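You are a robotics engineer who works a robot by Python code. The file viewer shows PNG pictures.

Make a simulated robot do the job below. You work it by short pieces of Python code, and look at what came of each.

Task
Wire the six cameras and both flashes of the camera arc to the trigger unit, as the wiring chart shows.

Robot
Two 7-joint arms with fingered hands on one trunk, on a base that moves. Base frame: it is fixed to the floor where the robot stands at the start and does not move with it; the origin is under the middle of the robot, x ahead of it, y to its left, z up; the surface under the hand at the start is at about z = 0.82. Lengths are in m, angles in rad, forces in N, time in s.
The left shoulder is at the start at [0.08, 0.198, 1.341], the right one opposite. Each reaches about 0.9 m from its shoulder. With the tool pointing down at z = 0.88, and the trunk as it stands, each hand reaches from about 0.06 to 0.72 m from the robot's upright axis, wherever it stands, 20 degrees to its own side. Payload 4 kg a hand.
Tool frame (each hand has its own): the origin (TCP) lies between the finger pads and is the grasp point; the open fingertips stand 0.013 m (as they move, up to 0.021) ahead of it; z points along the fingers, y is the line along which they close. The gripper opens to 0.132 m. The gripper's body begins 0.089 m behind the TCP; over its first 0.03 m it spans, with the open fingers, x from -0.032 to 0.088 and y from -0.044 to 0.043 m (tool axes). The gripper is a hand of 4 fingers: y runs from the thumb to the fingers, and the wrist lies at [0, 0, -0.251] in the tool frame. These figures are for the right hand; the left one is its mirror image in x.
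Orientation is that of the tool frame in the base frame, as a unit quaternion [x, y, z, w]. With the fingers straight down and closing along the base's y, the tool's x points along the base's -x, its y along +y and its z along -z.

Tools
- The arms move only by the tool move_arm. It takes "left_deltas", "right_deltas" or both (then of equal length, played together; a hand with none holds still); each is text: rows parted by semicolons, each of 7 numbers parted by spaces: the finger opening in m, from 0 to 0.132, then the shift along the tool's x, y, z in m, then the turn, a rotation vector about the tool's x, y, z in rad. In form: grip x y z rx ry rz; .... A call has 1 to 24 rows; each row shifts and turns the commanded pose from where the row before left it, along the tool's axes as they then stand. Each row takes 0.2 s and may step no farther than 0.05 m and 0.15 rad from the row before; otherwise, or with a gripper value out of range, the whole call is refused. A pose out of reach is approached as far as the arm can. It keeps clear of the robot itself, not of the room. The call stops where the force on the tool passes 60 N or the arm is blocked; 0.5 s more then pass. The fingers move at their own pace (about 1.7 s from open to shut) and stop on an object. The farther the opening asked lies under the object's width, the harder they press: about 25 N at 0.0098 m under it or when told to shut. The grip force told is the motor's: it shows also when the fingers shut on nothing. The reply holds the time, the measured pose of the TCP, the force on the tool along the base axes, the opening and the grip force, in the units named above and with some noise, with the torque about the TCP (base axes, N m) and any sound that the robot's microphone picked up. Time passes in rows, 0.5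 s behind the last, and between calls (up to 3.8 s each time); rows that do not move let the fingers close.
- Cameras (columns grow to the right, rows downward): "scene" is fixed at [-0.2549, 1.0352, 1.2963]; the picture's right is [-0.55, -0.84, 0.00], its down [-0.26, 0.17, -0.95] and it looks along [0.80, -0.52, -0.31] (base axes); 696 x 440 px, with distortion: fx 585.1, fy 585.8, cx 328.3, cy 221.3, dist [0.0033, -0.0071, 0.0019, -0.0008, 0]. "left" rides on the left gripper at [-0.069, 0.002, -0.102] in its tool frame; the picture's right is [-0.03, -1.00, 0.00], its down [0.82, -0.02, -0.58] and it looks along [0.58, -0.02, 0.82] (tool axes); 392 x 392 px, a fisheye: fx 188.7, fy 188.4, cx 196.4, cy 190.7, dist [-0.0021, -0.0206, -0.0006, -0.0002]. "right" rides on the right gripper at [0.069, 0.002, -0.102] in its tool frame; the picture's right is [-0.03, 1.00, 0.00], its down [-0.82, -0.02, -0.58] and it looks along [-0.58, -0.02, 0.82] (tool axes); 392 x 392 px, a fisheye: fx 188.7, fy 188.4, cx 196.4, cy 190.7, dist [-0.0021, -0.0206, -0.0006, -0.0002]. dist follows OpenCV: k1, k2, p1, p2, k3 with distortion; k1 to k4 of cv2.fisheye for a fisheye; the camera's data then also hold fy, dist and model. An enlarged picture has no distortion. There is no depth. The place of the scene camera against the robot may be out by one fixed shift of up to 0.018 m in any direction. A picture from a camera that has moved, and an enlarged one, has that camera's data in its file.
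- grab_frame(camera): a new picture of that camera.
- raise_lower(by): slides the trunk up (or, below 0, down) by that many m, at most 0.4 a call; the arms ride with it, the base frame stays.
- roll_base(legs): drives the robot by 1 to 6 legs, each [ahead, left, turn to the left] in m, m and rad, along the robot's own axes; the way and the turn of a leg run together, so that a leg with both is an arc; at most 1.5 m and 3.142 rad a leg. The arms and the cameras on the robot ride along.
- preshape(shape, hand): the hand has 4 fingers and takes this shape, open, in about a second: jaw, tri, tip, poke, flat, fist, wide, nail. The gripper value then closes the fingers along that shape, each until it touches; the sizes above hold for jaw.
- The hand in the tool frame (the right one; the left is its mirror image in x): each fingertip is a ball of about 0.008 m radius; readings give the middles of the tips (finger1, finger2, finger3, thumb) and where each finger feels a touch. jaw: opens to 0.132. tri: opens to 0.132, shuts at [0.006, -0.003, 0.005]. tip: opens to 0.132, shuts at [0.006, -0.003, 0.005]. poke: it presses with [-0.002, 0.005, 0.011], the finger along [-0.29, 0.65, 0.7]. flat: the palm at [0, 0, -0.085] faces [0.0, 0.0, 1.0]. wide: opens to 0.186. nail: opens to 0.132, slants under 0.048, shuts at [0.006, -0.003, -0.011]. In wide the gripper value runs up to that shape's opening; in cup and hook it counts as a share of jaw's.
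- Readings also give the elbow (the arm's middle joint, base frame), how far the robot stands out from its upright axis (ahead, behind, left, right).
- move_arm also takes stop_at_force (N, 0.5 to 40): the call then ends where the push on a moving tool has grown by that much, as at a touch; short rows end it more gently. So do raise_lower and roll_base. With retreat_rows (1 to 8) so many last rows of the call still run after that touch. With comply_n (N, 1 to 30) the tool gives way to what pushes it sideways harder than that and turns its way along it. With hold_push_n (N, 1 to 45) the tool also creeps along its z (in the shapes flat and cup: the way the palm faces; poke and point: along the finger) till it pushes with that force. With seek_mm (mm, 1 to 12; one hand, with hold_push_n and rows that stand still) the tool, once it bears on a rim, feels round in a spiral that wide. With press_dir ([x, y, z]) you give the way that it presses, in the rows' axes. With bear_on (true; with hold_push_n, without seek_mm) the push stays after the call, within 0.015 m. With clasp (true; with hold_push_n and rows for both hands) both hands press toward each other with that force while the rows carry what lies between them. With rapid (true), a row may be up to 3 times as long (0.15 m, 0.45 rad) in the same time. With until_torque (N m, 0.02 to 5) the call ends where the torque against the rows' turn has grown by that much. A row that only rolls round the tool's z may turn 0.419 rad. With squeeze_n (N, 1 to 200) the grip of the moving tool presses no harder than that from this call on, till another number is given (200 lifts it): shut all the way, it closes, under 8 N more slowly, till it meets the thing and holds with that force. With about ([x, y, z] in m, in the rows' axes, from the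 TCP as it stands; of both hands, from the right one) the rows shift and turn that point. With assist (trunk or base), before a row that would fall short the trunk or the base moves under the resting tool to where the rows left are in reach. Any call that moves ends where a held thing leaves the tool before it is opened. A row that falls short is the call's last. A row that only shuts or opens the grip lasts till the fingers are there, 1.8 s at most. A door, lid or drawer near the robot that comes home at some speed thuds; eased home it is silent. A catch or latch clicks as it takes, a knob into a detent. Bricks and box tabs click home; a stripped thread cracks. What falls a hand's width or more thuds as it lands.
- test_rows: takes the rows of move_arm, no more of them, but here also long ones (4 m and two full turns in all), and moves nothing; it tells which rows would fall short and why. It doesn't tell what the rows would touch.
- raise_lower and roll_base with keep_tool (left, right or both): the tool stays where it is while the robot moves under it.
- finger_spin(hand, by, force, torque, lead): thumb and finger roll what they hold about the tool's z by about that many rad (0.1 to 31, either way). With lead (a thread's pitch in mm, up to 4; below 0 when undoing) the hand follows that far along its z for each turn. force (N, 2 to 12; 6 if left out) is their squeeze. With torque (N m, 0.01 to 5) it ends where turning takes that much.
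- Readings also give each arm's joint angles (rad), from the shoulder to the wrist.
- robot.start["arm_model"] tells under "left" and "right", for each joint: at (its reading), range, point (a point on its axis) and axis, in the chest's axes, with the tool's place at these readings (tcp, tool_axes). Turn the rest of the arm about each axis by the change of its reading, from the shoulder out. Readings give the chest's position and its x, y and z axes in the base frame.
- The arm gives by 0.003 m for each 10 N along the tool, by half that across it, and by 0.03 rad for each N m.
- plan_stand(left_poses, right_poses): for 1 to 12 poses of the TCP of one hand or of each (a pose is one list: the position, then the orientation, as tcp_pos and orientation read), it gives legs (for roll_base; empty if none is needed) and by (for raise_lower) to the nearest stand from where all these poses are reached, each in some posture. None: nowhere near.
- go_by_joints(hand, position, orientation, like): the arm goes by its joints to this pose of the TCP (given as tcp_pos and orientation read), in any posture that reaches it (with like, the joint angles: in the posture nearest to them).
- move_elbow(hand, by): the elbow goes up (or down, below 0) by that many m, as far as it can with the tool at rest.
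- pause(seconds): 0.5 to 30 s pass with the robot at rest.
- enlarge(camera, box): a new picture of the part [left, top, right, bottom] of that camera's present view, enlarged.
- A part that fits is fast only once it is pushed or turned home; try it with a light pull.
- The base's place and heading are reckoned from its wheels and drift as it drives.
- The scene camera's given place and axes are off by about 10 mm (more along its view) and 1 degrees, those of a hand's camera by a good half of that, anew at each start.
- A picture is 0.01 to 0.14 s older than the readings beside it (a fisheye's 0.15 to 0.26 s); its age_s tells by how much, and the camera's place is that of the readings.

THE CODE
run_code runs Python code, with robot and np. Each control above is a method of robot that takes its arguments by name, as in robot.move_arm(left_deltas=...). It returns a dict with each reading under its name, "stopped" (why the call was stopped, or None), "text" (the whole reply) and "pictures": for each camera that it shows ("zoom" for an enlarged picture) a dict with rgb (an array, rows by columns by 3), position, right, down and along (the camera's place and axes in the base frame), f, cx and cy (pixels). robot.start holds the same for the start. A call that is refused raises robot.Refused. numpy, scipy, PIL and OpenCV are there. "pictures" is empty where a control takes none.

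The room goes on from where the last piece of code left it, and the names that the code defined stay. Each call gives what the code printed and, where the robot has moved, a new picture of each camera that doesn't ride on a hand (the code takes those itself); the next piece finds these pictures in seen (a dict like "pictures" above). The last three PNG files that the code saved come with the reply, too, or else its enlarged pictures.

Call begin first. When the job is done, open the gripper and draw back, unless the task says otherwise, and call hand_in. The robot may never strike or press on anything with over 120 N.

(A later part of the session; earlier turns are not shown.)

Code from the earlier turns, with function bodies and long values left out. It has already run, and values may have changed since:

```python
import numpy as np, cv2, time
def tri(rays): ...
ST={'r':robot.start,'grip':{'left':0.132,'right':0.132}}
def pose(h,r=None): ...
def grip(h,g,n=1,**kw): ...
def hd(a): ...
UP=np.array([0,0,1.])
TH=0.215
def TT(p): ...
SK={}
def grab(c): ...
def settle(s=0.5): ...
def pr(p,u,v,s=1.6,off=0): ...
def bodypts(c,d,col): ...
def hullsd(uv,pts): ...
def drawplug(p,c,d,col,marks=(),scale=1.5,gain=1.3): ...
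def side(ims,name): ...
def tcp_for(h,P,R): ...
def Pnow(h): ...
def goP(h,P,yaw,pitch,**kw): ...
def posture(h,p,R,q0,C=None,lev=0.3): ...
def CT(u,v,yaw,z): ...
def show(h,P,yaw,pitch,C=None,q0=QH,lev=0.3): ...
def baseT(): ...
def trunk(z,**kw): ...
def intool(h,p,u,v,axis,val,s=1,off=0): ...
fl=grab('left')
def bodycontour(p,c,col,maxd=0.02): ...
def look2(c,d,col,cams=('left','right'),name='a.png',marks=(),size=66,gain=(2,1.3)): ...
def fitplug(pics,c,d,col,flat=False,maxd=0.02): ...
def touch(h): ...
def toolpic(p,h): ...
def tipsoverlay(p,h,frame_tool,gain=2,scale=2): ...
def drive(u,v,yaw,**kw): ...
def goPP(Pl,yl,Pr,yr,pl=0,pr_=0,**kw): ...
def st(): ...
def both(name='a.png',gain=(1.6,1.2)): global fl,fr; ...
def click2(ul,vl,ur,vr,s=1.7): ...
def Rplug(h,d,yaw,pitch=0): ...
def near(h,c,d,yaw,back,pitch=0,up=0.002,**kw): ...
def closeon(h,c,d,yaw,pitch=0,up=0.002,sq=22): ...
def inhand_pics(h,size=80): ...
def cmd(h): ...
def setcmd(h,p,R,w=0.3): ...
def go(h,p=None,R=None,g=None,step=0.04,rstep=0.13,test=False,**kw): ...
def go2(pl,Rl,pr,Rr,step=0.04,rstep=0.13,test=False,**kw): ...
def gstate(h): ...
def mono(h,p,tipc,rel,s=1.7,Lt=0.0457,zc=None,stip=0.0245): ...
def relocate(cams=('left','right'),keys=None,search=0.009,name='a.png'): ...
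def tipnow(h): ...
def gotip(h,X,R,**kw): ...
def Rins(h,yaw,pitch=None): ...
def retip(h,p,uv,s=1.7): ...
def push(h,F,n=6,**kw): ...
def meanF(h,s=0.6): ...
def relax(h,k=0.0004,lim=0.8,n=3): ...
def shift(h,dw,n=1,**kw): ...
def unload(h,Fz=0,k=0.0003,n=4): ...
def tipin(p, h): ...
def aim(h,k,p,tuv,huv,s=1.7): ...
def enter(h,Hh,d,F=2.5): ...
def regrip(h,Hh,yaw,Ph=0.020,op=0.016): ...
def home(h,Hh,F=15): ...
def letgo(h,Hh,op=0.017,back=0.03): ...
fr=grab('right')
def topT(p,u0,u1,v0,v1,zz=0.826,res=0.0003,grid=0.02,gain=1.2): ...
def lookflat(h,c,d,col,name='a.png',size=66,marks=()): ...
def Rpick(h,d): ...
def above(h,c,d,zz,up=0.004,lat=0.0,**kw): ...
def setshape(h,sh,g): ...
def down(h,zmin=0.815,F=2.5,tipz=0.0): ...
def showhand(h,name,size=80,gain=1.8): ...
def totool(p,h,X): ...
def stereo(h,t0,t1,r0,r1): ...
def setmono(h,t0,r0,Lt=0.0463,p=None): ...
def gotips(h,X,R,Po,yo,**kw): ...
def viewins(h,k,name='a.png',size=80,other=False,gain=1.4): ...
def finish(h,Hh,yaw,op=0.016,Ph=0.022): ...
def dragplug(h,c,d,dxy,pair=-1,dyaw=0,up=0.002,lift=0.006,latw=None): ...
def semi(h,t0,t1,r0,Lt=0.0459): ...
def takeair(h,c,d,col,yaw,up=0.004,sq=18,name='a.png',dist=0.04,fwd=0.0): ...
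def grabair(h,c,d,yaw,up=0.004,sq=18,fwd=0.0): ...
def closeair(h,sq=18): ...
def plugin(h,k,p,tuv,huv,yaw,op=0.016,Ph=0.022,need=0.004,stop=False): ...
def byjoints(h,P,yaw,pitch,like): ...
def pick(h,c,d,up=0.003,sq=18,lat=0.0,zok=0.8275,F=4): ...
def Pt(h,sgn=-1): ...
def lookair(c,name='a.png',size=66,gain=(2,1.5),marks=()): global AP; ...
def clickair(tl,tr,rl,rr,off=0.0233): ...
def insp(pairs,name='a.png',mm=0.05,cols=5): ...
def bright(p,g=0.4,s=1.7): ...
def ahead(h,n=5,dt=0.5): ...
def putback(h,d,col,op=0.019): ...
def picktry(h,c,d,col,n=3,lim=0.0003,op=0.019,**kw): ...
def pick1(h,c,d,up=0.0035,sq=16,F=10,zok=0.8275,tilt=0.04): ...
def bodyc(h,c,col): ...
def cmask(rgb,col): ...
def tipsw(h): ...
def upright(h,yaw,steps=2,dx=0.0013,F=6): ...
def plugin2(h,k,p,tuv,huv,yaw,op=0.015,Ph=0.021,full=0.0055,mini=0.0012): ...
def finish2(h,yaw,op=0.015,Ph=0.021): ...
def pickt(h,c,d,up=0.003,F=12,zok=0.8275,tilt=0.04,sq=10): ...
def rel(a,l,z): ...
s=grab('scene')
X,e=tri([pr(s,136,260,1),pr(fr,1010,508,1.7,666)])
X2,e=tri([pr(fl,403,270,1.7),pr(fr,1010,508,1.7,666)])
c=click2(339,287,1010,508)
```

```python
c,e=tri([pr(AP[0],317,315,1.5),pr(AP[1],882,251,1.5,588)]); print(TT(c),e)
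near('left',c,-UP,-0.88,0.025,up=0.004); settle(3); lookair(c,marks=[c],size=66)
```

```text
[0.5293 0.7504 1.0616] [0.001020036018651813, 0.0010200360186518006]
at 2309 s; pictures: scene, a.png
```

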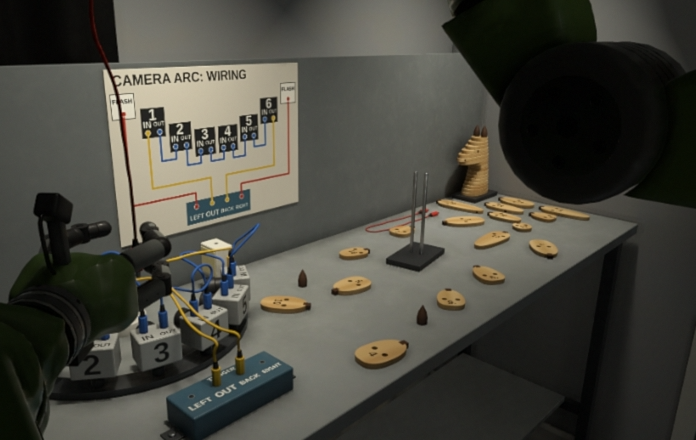

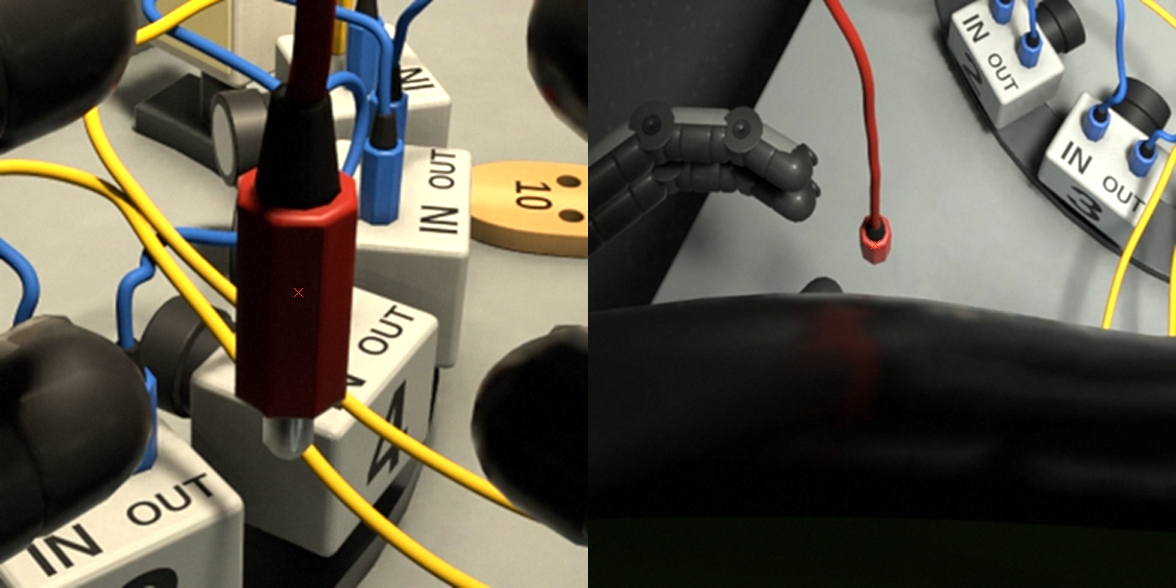

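```python
c,e=tri([pr(AP[0],294,293,1.5),pr(AP[1],875,242,1.5,588)]); print(TT(c),e)
near('left',c,-UP,-0.88,-0.0012,up=0.004,step=0.006); settle(2); T=tipsw('left'); lookair(c,marks=[c,T[1],T[2],(T[1]+T[2])/2],size=66); print(pose('left')[1].T@((T[1]+T[2])/2-c)*1000)
```

```text
[0.5298 0.7507 1.0615] [0.00023364983888143277, 0.0002336498388813907]
[-6.5497 -1.9074 -0.0302]
at 2313 s; pictures: scene, a.png
```

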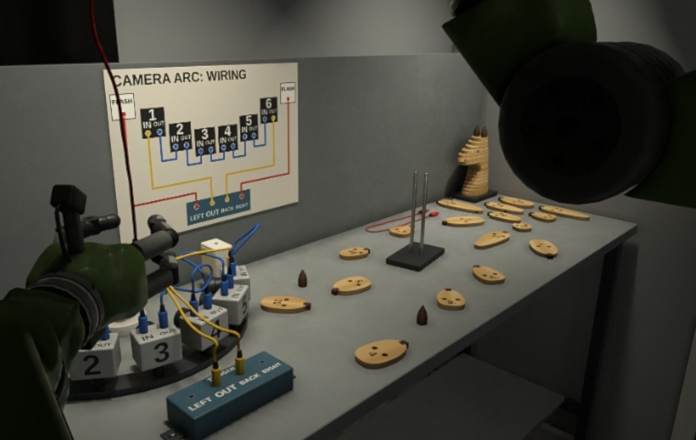

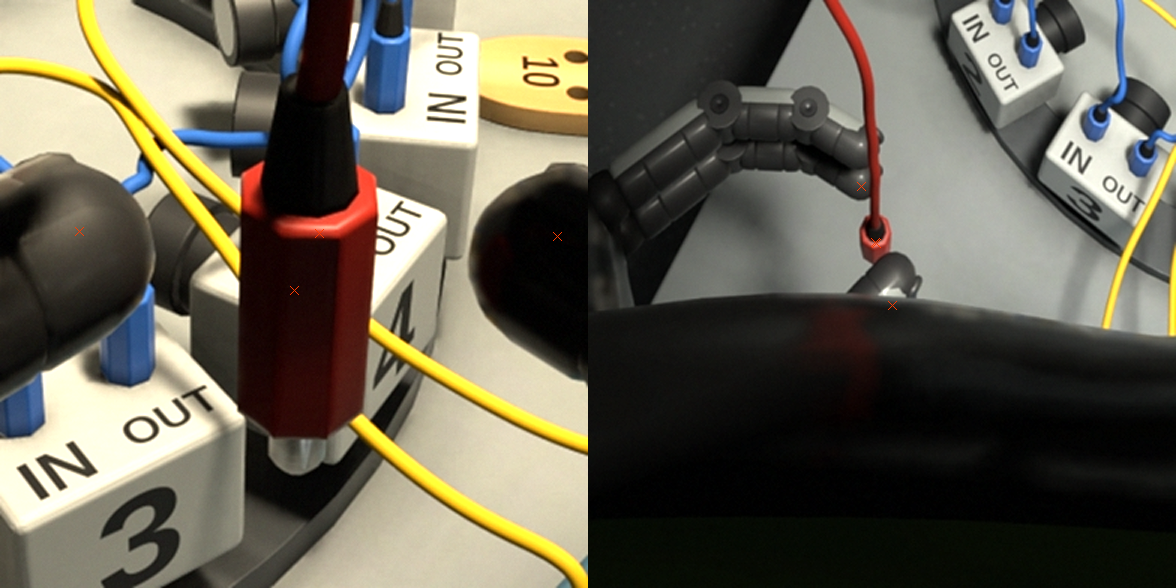

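```python
grip('left',0.0,n=4,squeeze_n=4); gstate('left'); a=ahead('left',5); lookair(c,size=66)
```

```text
left grip: ahead of pads -0.2 mm, skew 0.2, z 4.9, x 18.4, halfgap 11.6, gf 4 Q None None
left ahead [-0.3 -0.3 -0.3 -0.1 -0.2] mean -0.21 halfgap 10.9 w 0.0
at 2318 s; pictures: scene, a.png
```

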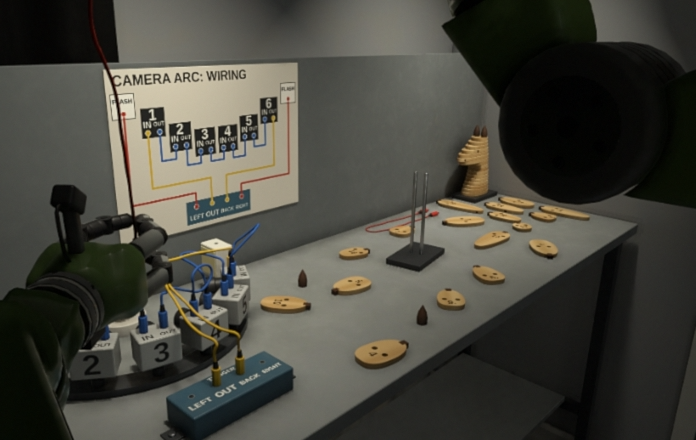

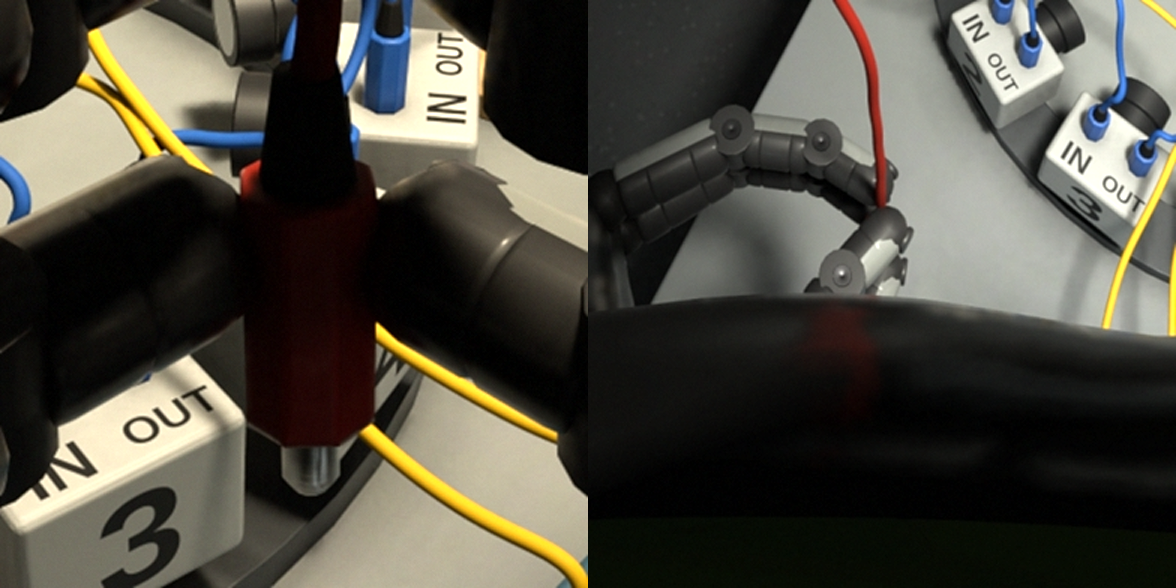

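```python
grip('left',0.0,n=2,squeeze_n=10); a=ahead('left',4)
goPP((0.55,0.83,1.12),-0.9,(0.49,0.70,1.36),0.42,0,0.1,step=0.012,rstep=0.05); settle()
goPP((0.57,0.92,1.17),-0.9,(0.50,0.68,1.19),0.45,0,0.0,step=0.012,rstep=0.05); settle(); st(); ahead('left',3); ahead('right',3); both('a.png')
```

```text
left ahead [-0.8 -0.5 -0.5 -0. ] mean -0.43 halfgap 10.6 w 0.0
left P [0.5694 0.9202 1.1691] yaw -0.90 pitch 0.00 q [0.138, 0.147, 0.611, 1.08, 1.756, -1.239, 0.649] F [0.0, 0.0, -0.2] w 0.0 touch [None, [0.018, 0.006, 0.0047], [0.0192, -0.0053, 0.0052], None]
right P [0.5014 0.6802 1.191 ] yaw 0.44 pitch -0.00 q [0.248, -0.274, 0.714, 1.571, 1.351, -0.935, 0.88] F [-0.9, 0.1, -0.6] w 0.0003 touch [None, [-0.0183, 0.0065, -0.0114], [-0.0186, -0.0059, -0.0122], None]
t 2327.8 base [-0.1422  0.8603 -0.005   1.4091] []
left ahead [-0.7 -0.6 -0. ] mean -0.42 halfgap 10.6 w 0.0
right ahead [-0.1 -0.4 -0.1] mean -0.22 halfgap 11.1 w 0.0003
at 2331 s; pictures: scene, a.png
```

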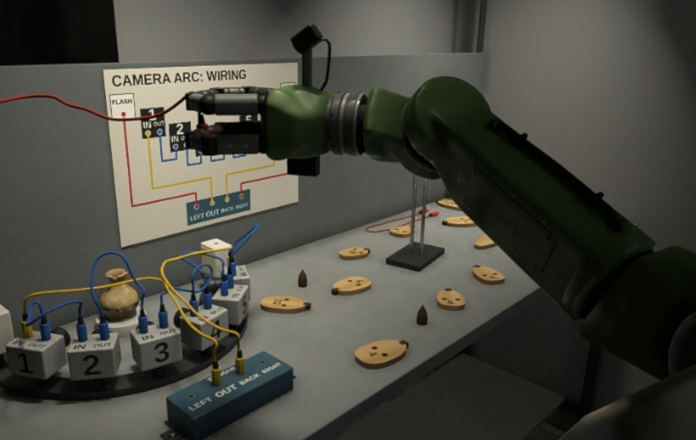

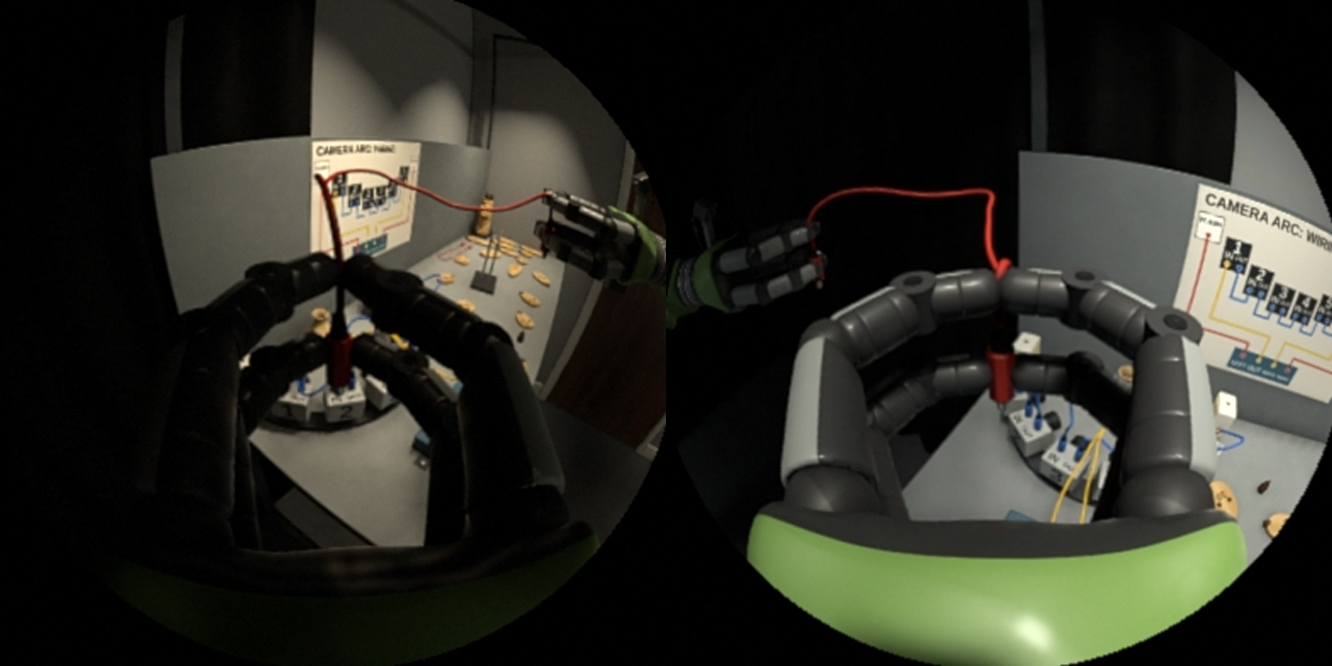

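```python
goPP((0.60,0.84,1.15),-0.9,(0.53,0.68,1.16),0.45,0,0.0,step=0.012,rstep=0.05); settle(1)
showhand('left','a.png',gain=2.2); showhand('right','b.png',gain=1.8)
```

```text
at 2334 s; pictures: scene, a.png, b.png
```

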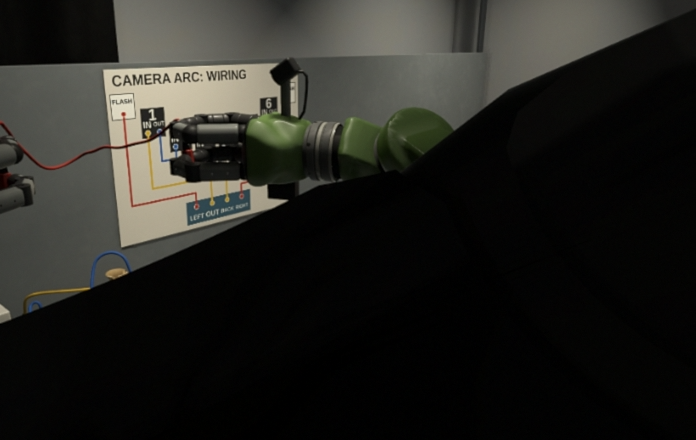

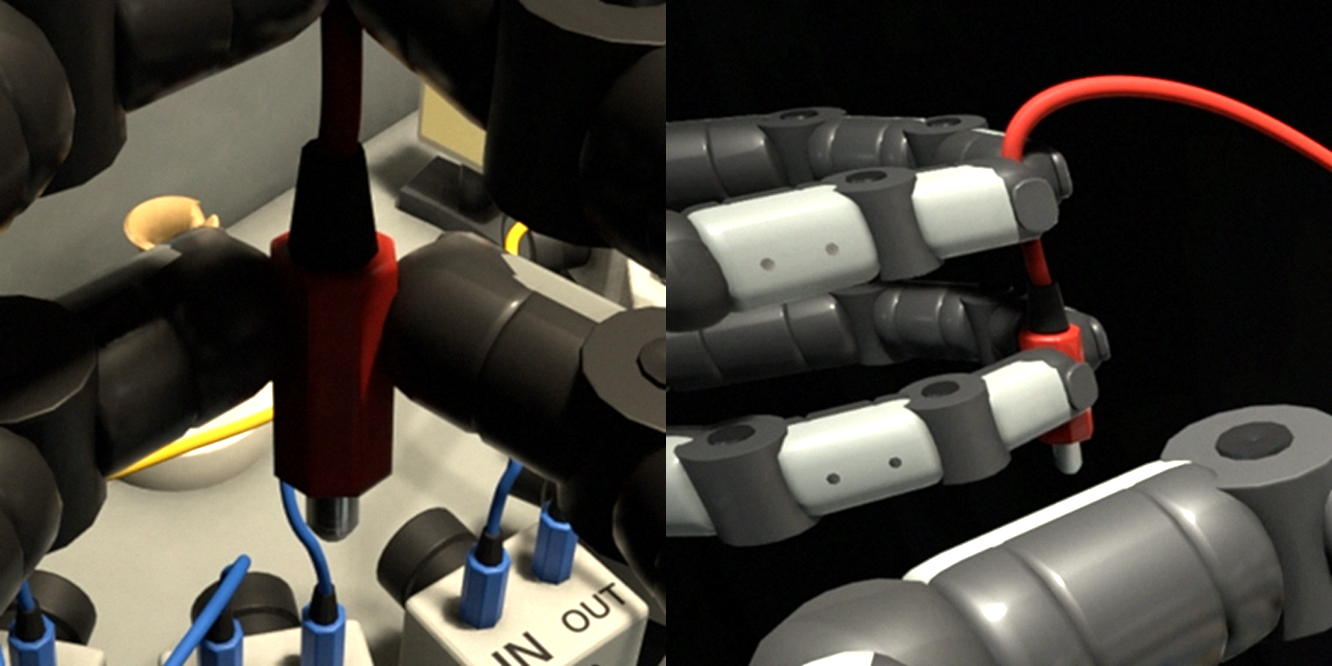

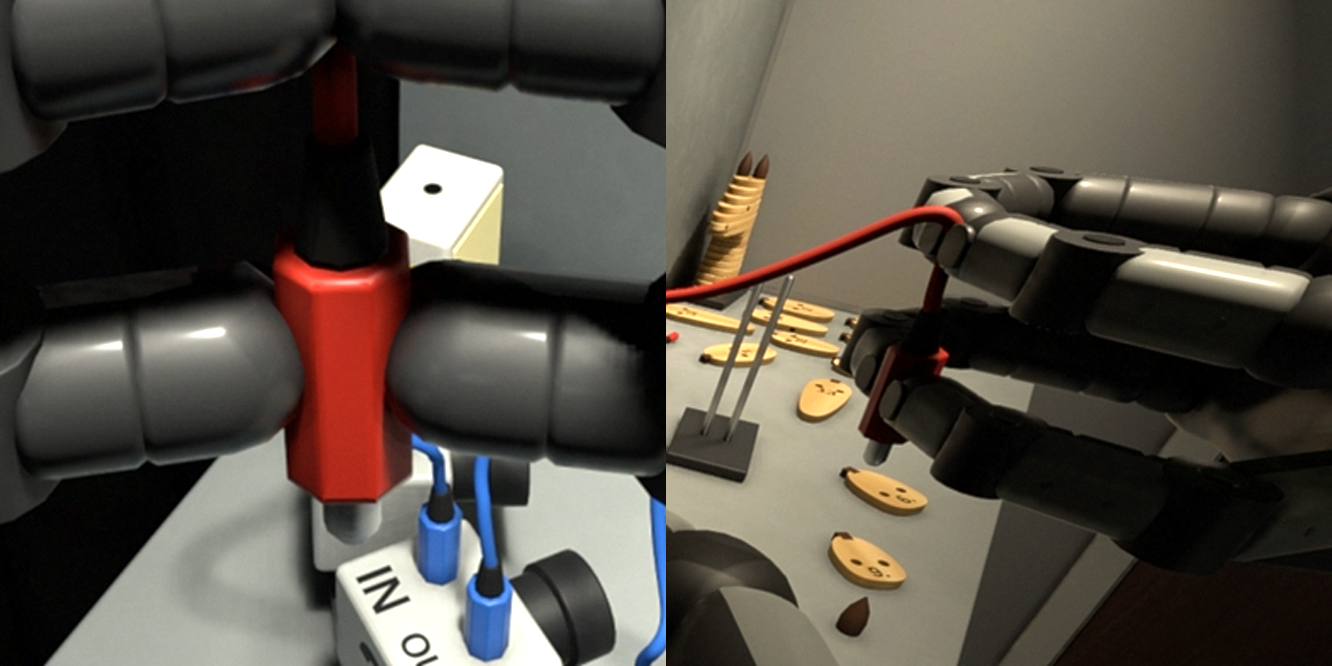

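```python
stereo('left',(333,516),(1069.5,461),(333,148),(1043,287))
stereo('right',(353,517),(876,454),(336,142),(931,316))
for b in [(0.07,0.98,-0.35),(0.10,1.0,-0.35),(0.10,0.98,-0.2)]:
  for z in (1.29,1.24):
    C=CT(*b,z); print(b,z)
    for y in (-1.2,-0.9): show('left',(0.835,0.818,0.955),y,-0.04,C=C)
    show('right',(0.64,0.70,1.10),0.2,0,C=C)
```

```text
left tip [0.0424 0.0001 0.0006] dir [ 0.9911 -0.0262 -0.1307] len 0.0403 axis z at pads 0.0036 miss 0.67 0.01
right tip [-0.0365  0.0005 -0.011 ] dir [-0.9921  0.0286 -0.1219] len 0.0395 axis z at pads -0.0085 miss 0.08 0.65
(0.07, 0.98, -0.35) 1.29
left (0.835, 0.818, 0.955) -1.2 q [ 0.2   0.72 -0.04  0.7   2.07 -1.26  0.11] err 0.0000 mg 0.42 elbow [0.45 1.1  1.06] wrist [0.74 1.06 0.96]
left (0.835, 0.818, 0.955) -0.9 q [ 0.1   0.3   0.31  0.91  1.89 -0.76  0.07] err 0.0000 mg 0.76 elbow [0.38 1.09 1.01] wrist [0.67 1.02 0.96]
right (0.64, 0.7, 1.1) 0.2 q [-0.01 -0.35  0.89  1.51  1.12 -0.82  1.01] err 0.0000 mg 0.77 elbow [0.13 0.75 1.01] wrist [0.4  0.65 1.12]
(0.07, 0.98, -0.35) 1.24
left (0.835, 0.818, 0.955) -1.2 q [ 0.2   0.53  0.3   0.71  1.98 -1.24  0.29] err 0.0000 mg 0.67 elbow [0.44 1.1  1.01] wrist [0.74 1.06 0.96]
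left (0.835, 0.818, 0.955) -0.9 q [ 0.1   0.13  0.73  0.73  1.8  -0.76  0.19] err 0.0000 mg 0.70 elbow [0.38 1.09 0.99] wrist [0.67 1.02 0.96]
right (0.64, 0.7, 1.1) 0.2 q [-0.01 -0.35  1.02  1.5   1.05 -0.91  1.17] err 0.0000 mg 0.64 elbow [0.14 0.74 0.97] wrist [0.4  0.65 1.12]
(0.1, 1.0, -0.35) 1.29
left (0.835, 0.818, 0.955) -1.2 q [ 0.15  0.51  0.13  0.83  2.01 -1.19  0.18] err 0.0000 mg 0.58 elbow [0.45 1.12 1.03] wrist [0.74 1.06 0.96]
left (0.835, 0.818, 0.955) -0.9 q [ 0.04  0.16  0.43  0.95  1.85 -0.69  0.08] err 0.0000 mg 0.89 elbow [0.38 1.11 1.01] wrist [0.67 1.02 0.96]
right (0.64, 0.7, 1.1) 0.2 q [ 0.08 -0.35  0.77  1.67  1.21 -0.93  1.03] err 0.0000 mg 0.80 elbow [0.14 0.77 0.99] wrist [0.4  0.65 1.12]
(0.1, 1.0, -0.35) 1.24
left (0.835, 0.818, 0.955) -1.2 q [ 0.15  0.34  0.52  0.72  1.94 -1.18  0.3 ] err 0.0000 mg 0.68 elbow [0.44 1.12 1.  ] wrist [0.74 1.06 0.96]
left (0.835, 0.818, 0.955) -0.9 q [ 0.04 -0.    0.85  0.75  1.77 -0.69  0.18] err 0.0000 mg 0.72 elbow [0.38 1.11 0.99] wrist [0.67 1.02 0.96]
right (0.64, 0.7, 1.1) 0.2 q [ 0.07 -0.35  0.91  1.66  1.14 -1.02  1.19] err 0.0000 mg 0.75 elbow [0.16 0.76 0.96] wrist [0.4  0.65 1.12]
(0.1, 0.98, -0.2) 1.29
left (0.835, 0.818, 0.955) -1.2 q [ 0.02  0.7  -0.03  0.71  2.06 -1.22  0.1 ] err 0.0000 mg 0.43 elbow [0.45 1.11 1.05] wrist [0.74 1.06 0.96]
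left (0.835, 0.818, 0.955) -0.9 q [-0.09  0.3   0.31  0.91  1.89 -0.72  0.05] err 0.0000 mg 0.76 elbow [0.38 1.11 1.01] wrist [0.67 1.02 0.96]
right (0.64, 0.7, 1.1) 0.2 q [ 0.22 -0.35  0.58  1.92  1.16 -0.96  1.11] err 0.0000 mg 0.64 elbow [0.15 0.76 0.98] wrist [0.4  0.65 1.12]
(0.1, 0.98, -0.2) 1.24
left (0.835, 0.818, 0.955) -1.2 q [ 0.02  0.52  0.32  0.71  1.96 -1.19  0.27] err 0.0000 mg 0.67 elbow [0.44 1.11 1.01] wrist [0.74 1.06 0.96]
left (0.835, 0.818, 0.955) -0.9 q [-0.09  0.14  0.73  0.73  1.79 -0.71  0.17] err 0.0000 mg 0.70 elbow [0.38 1.11 0.99] wrist [0.67 1.02 0.96]
right (0.64, 0.7, 1.1) 0.2 q [ 0.22 -0.35  0.73  1.91  1.11 -1.07  1.28] err 0.0000 mg 0.65 elbow [0.17 0.75 0.94] wrist [0.4  0.65 1.12]
at 2334 s; pictures: none, as the robot has not moved
```

```python
b=baseT()
goPP(rel(0.65,0.16,1.24),b[2]-0.75,rel(0.60,-0.06,1.26),b[2]+0.55,0,0,step=0.012,rstep=0.05); settle()
drive(0.09,0.99,-0.35)
trunk(1.28); settle(); st(); relocate(keys=['FL','FR','TL','TR'],search=0.02,name='b.png'); both('a.png')
```

```text
base [ 0.0875  0.9913 -0.348   1.4073]
left P [0.7539 0.9172 1.1142] yaw -1.10 pitch 0.00 q [0.346, -0.119, 0.845, 1.365, 1.709, -1.372, 0.958] F [-0.1, 0.8, 0.6] w 0.0 touch [None, [0.0179, 0.0061, 0.0048], [0.0192, -0.0057, 0.0043], None]
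right P [0.6306 0.7289 1.133 ] yaw 0.20 pitch 0.00 q [-0.03, -0.429, 0.918, 1.719, 1.014, -0.932, 1.222] F [0.1, 0.7, -0.7] w 0.0004 touch [None, [-0.0201, 0.0063, -0.0115], [-0.0174, -0.0056, -0.0118], None]
t 2352.1 base [ 0.0875  0.9914 -0.348   1.2812] []
shift [ 0.0053 -0.0158] rot -0.0304 [('lFL', [0.1, 0.4]), ('rFR', [-0.2, -0.6])]
at 2352 s; pictures: scene, b.png, a.png
```

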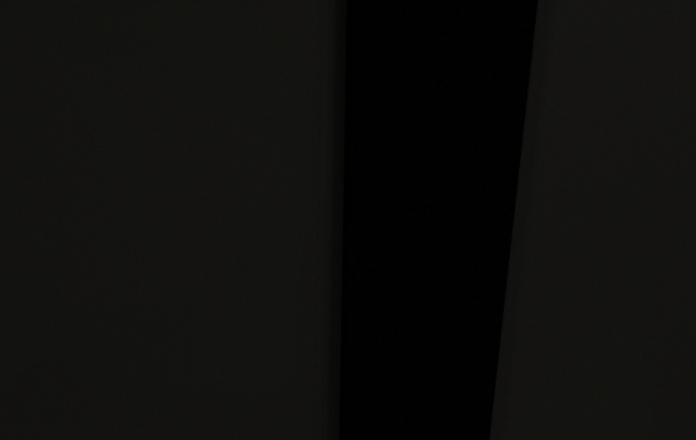

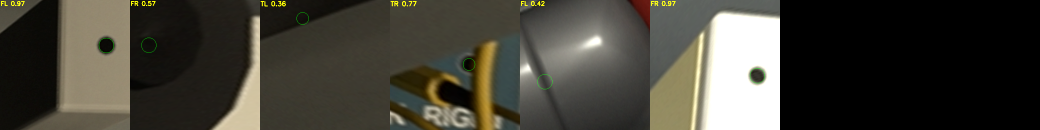

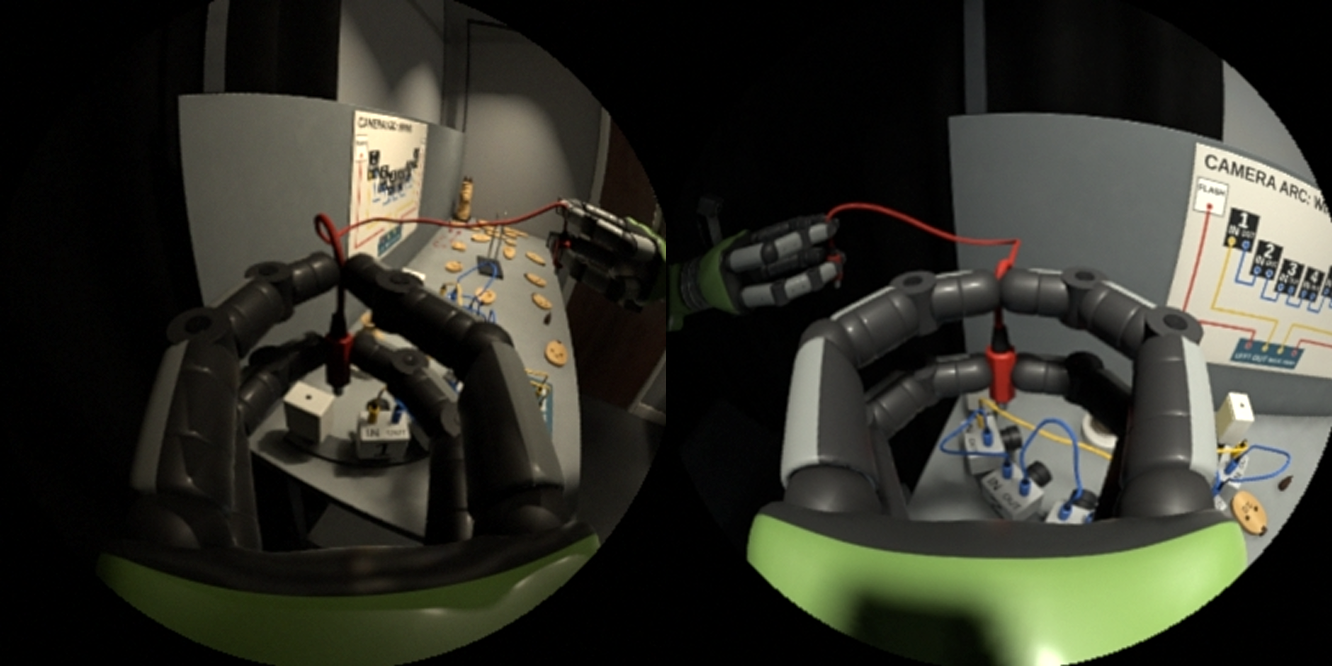

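```python
print(TT(SK['FL']))
Ri=Rins('left',-1.2); print(np.arcsin(Ri[2,2]))
gotips('left',SK['FL']+0.08*UP-0.01*hd(TH-1.2),Ri,(0.645,0.735,1.10),0.2); settle()
gotips('left',SK['FL']+0.03*UP,Ri,(0.65,0.735,1.09),0.2); settle(); st(); both('b.png'); pics=viewins('left','FL',gain=2)
```

```text
[0.8422 0.8012 0.9192]
0.13106877354161883
left P [0.8454 0.8013 0.9731] yaw -1.20 pitch -0.13 q [0.147, 0.545, 0.206, 0.675, 2.15, -1.21, 0.054] F [0.2, -0.6, -0.6] w 0.0 touch [None, [0.0177, 0.0067, 0.0047], [0.0192, -0.0061, 0.0046], None]
right P [0.6506 0.7365 1.0903] yaw 0.20 pitch 0.00 q [-0.072, -0.382, 0.819, 1.648, 1.023, -0.798, 1.089] F [0.2, 0.6, -0.4] w 0.0004 touch [None, [-0.02, 0.0068, -0.0119], [-0.0175, -0.0057, -0.0124], None]
t 2359.7 base [ 0.0875  0.9914 -0.348   1.2808] []
at 2362 s; pictures: scene, b.png, a.png
```

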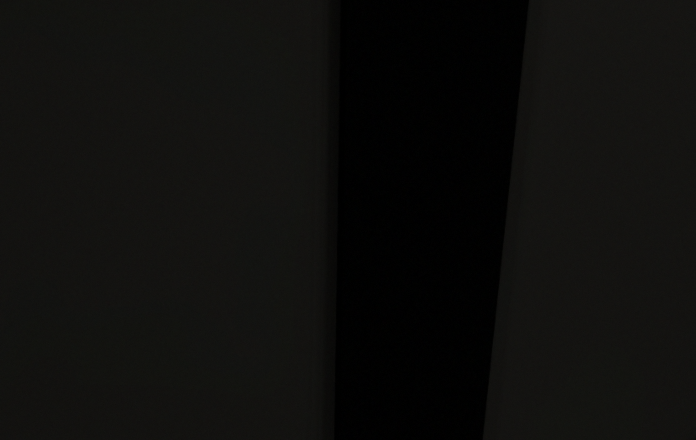

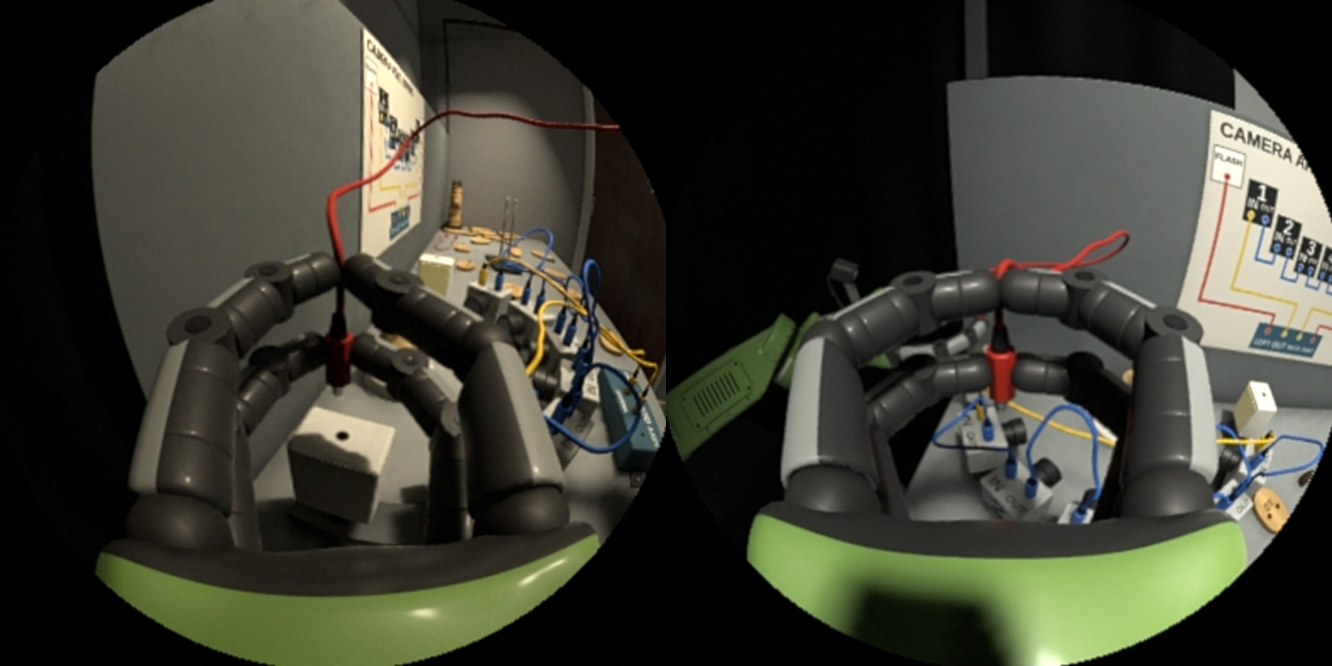

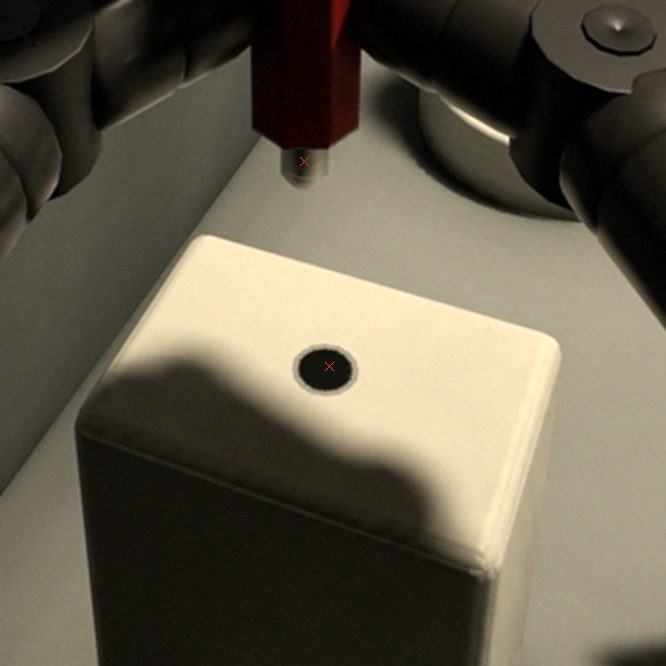

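```python
gotip('left',SK['FL']+0.009*UP,Ri,step=0.005); settle(1); pics=viewins('left','FL',gain=2)
```

```text
at 2369 s; pictures: scene, a.png
```

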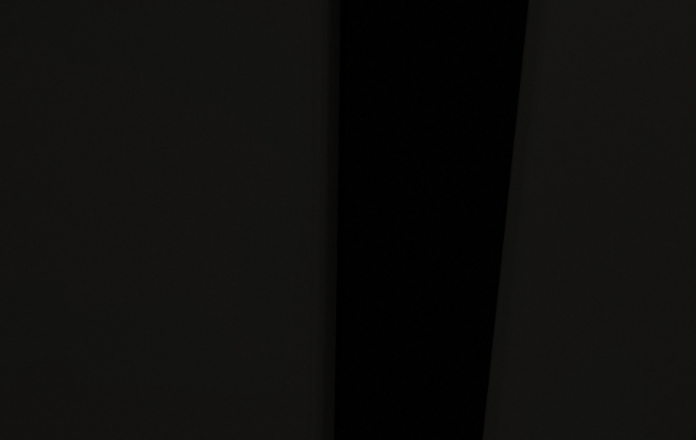

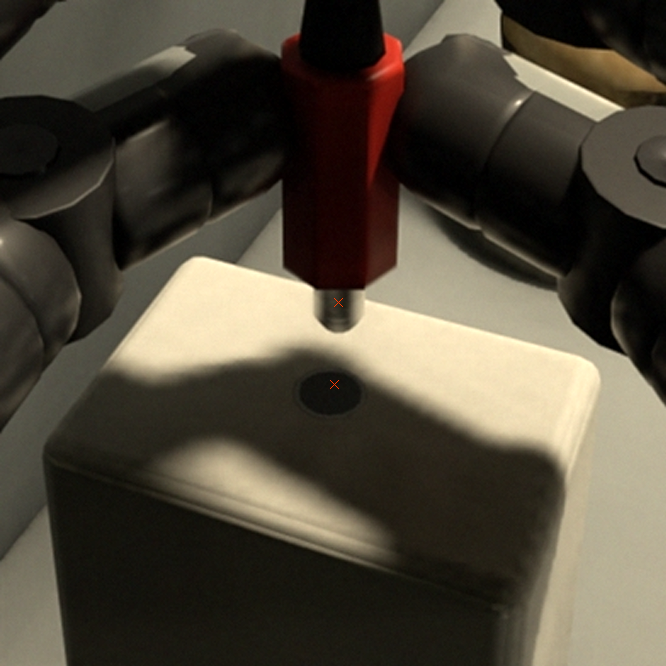

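```python
h='left'
z0=np.mean([Pnow(h)[2],(settle(0.5),Pnow(h)[2])[1]])
Hh,d=aim(h,'FL',pics[0],(339.5,308),(330,394)); enter(h,Hh,d); ST['H']=Hh
dep=lambda: (z0-np.mean([Pnow(h)[2],(settle(0.5),Pnow(h)[2])[1]]))+d[2]
push(h,5,n=6); print('depth %.1f'%(dep()*1000)); pics=viewins(h,'FL',gain=2.5)
```

```text
hole-tip [ -0.0643   1.8575 -10.3247] hole-map [-0.482   1.5054  0.    ]
STOP stopped in row 13 (left hand): the force on the tool changed by as much as was asked; the commanded pose now lies on the row's line, as far along as the tool got
tip depth -0.2 F [-0.4, 0.28, 0.73]
moved [ 0.9  0.2 -0.9] F [-0.31, -0.11, 3.24] [-0.9, 0.6, 3.3] M [-0.01, 0.01, -0.01] []
left grip: ahead of pads -0.6 mm, skew -0.1, z 4.9, x 18.3, halfgap 10.6, gf 9 Q None None
depth 0.4
at 2381 s; pictures: scene, a.png
```

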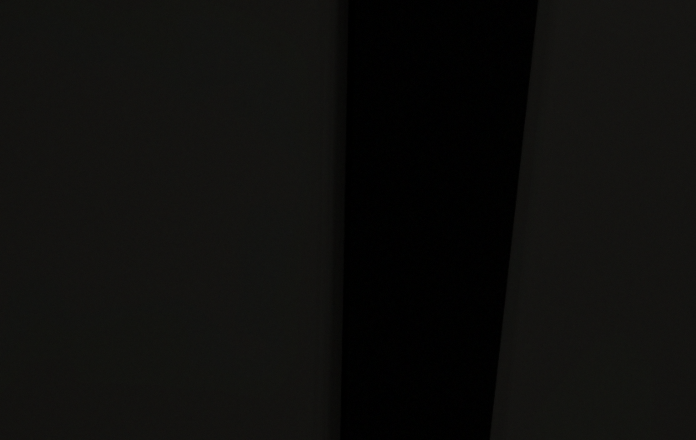

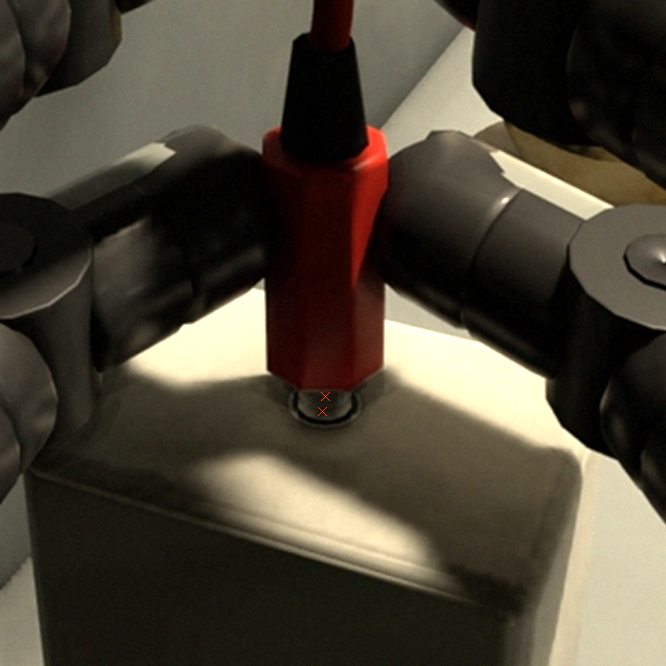

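```python
unload(h,Fz=2); grip(h,0.0,n=2,squeeze_n=23); relax(h,n=2,lim=1.5); gstate(h)
push(h,8,n=6); print('depth %.1f'%(dep()*1000)); pics=viewins(h,'FL',gain=2.5)
```

```text
unloaded F [-0.28 -0.01  2.88] P z 0.9418
 F [-0.31 -0.21  3.21]
left grip: ahead of pads -0.0 mm, skew 0.2, z 3.8, x 18.2, halfgap 10.1, gf 23 Q None None
moved [-1.2 -0.3 -3.2] F [-0.42, -0.29, 6.14] [-0.2, -1.0, 7.3] M [-0.04, 0.01, -0.04] []
left grip: ahead of pads 0.3 mm, skew -1.5, z 4.2, x 18.4, halfgap 10.1, gf 23 Q None None
depth 3.5
at 2386 s; pictures: scene, a.png
```

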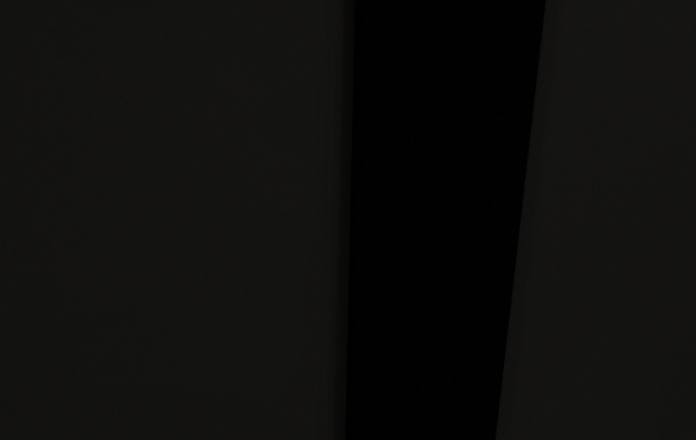

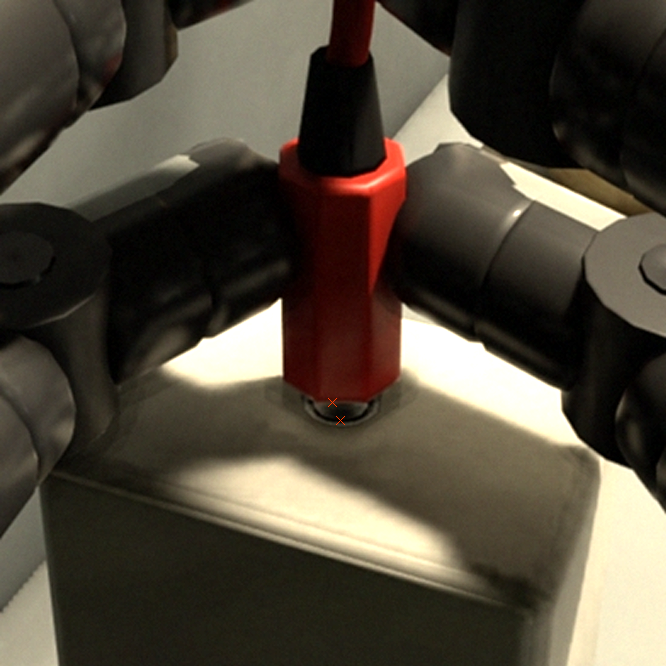

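```python
ok=home(h,ST['H']); print('depth %.1f'%(dep()*1000)); pics=viewins(h,'FL',gain=2.5)
```

```text
moved [ 0.6  0.  -4.6] F [-1.45, -0.7, 11.15] [-1.4, -1.3, 15.4] M [-0.09, -0.01, -0.01] ['heard: snap']
left grip: ahead of pads 0.7 mm, skew 0.2, z 4.3, x 18.5, halfgap 10.4, gf 23 Q None None
SNAP P above top 14.8 [None, [0.018, 0.006, 0.0044], [0.0189, -0.0056, 0.0042], None]
depth 8.1
at 2388 s; pictures: scene, a.png
```

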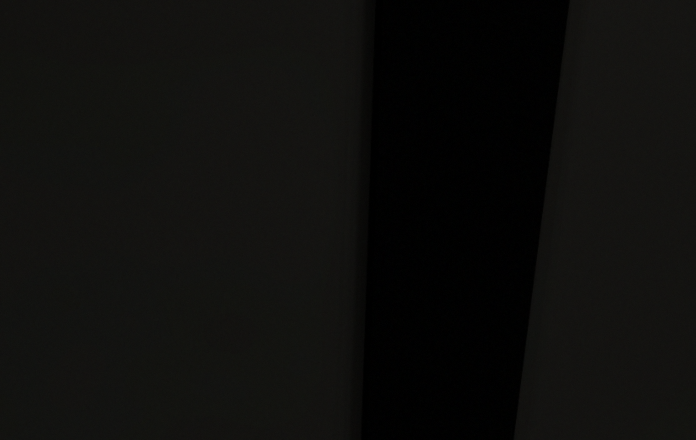

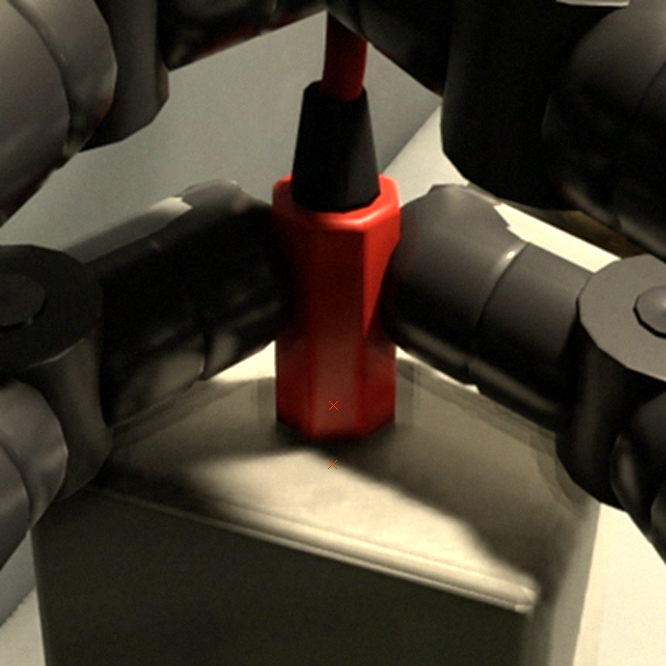

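```python
z=letgo(h,ST['H'],op=0.018,back=0.03); side([drawplug(z,None,None,'b',gain=2,scale=1.5)],'b.png')
p,R=pose('left'); go('left',p-0.04*hd(TH-1.2)+0.02*UP,R,step=0.01); settle(); both('a.png'); st()
```

```text
unloaded F [ 1.63 -0.03  5.7 ] P z 0.9348
left P [0.8131 0.8645 0.9492] yaw -1.20 pitch -0.13 q [0.262, 0.368, 0.253, 0.826, 2.155, -1.344, 0.152] F [1.3, 0.3, -0.6] w 0.0187 touch None
right P [0.6507 0.736  1.0893] yaw 0.20 pitch 0.00 q [-0.072, -0.382, 0.819, 1.648, 1.023, -0.798, 1.089] F [-0.3, 0.7, -2.2] w 0.0004 touch [None, [-0.0191, 0.0066, -0.012], [-0.0187, -0.0059, -0.0118], None]
t 2398.3 base [ 0.0875  0.9914 -0.348   1.2811] []
at 2398 s; pictures: scene, b.png, a.png
```

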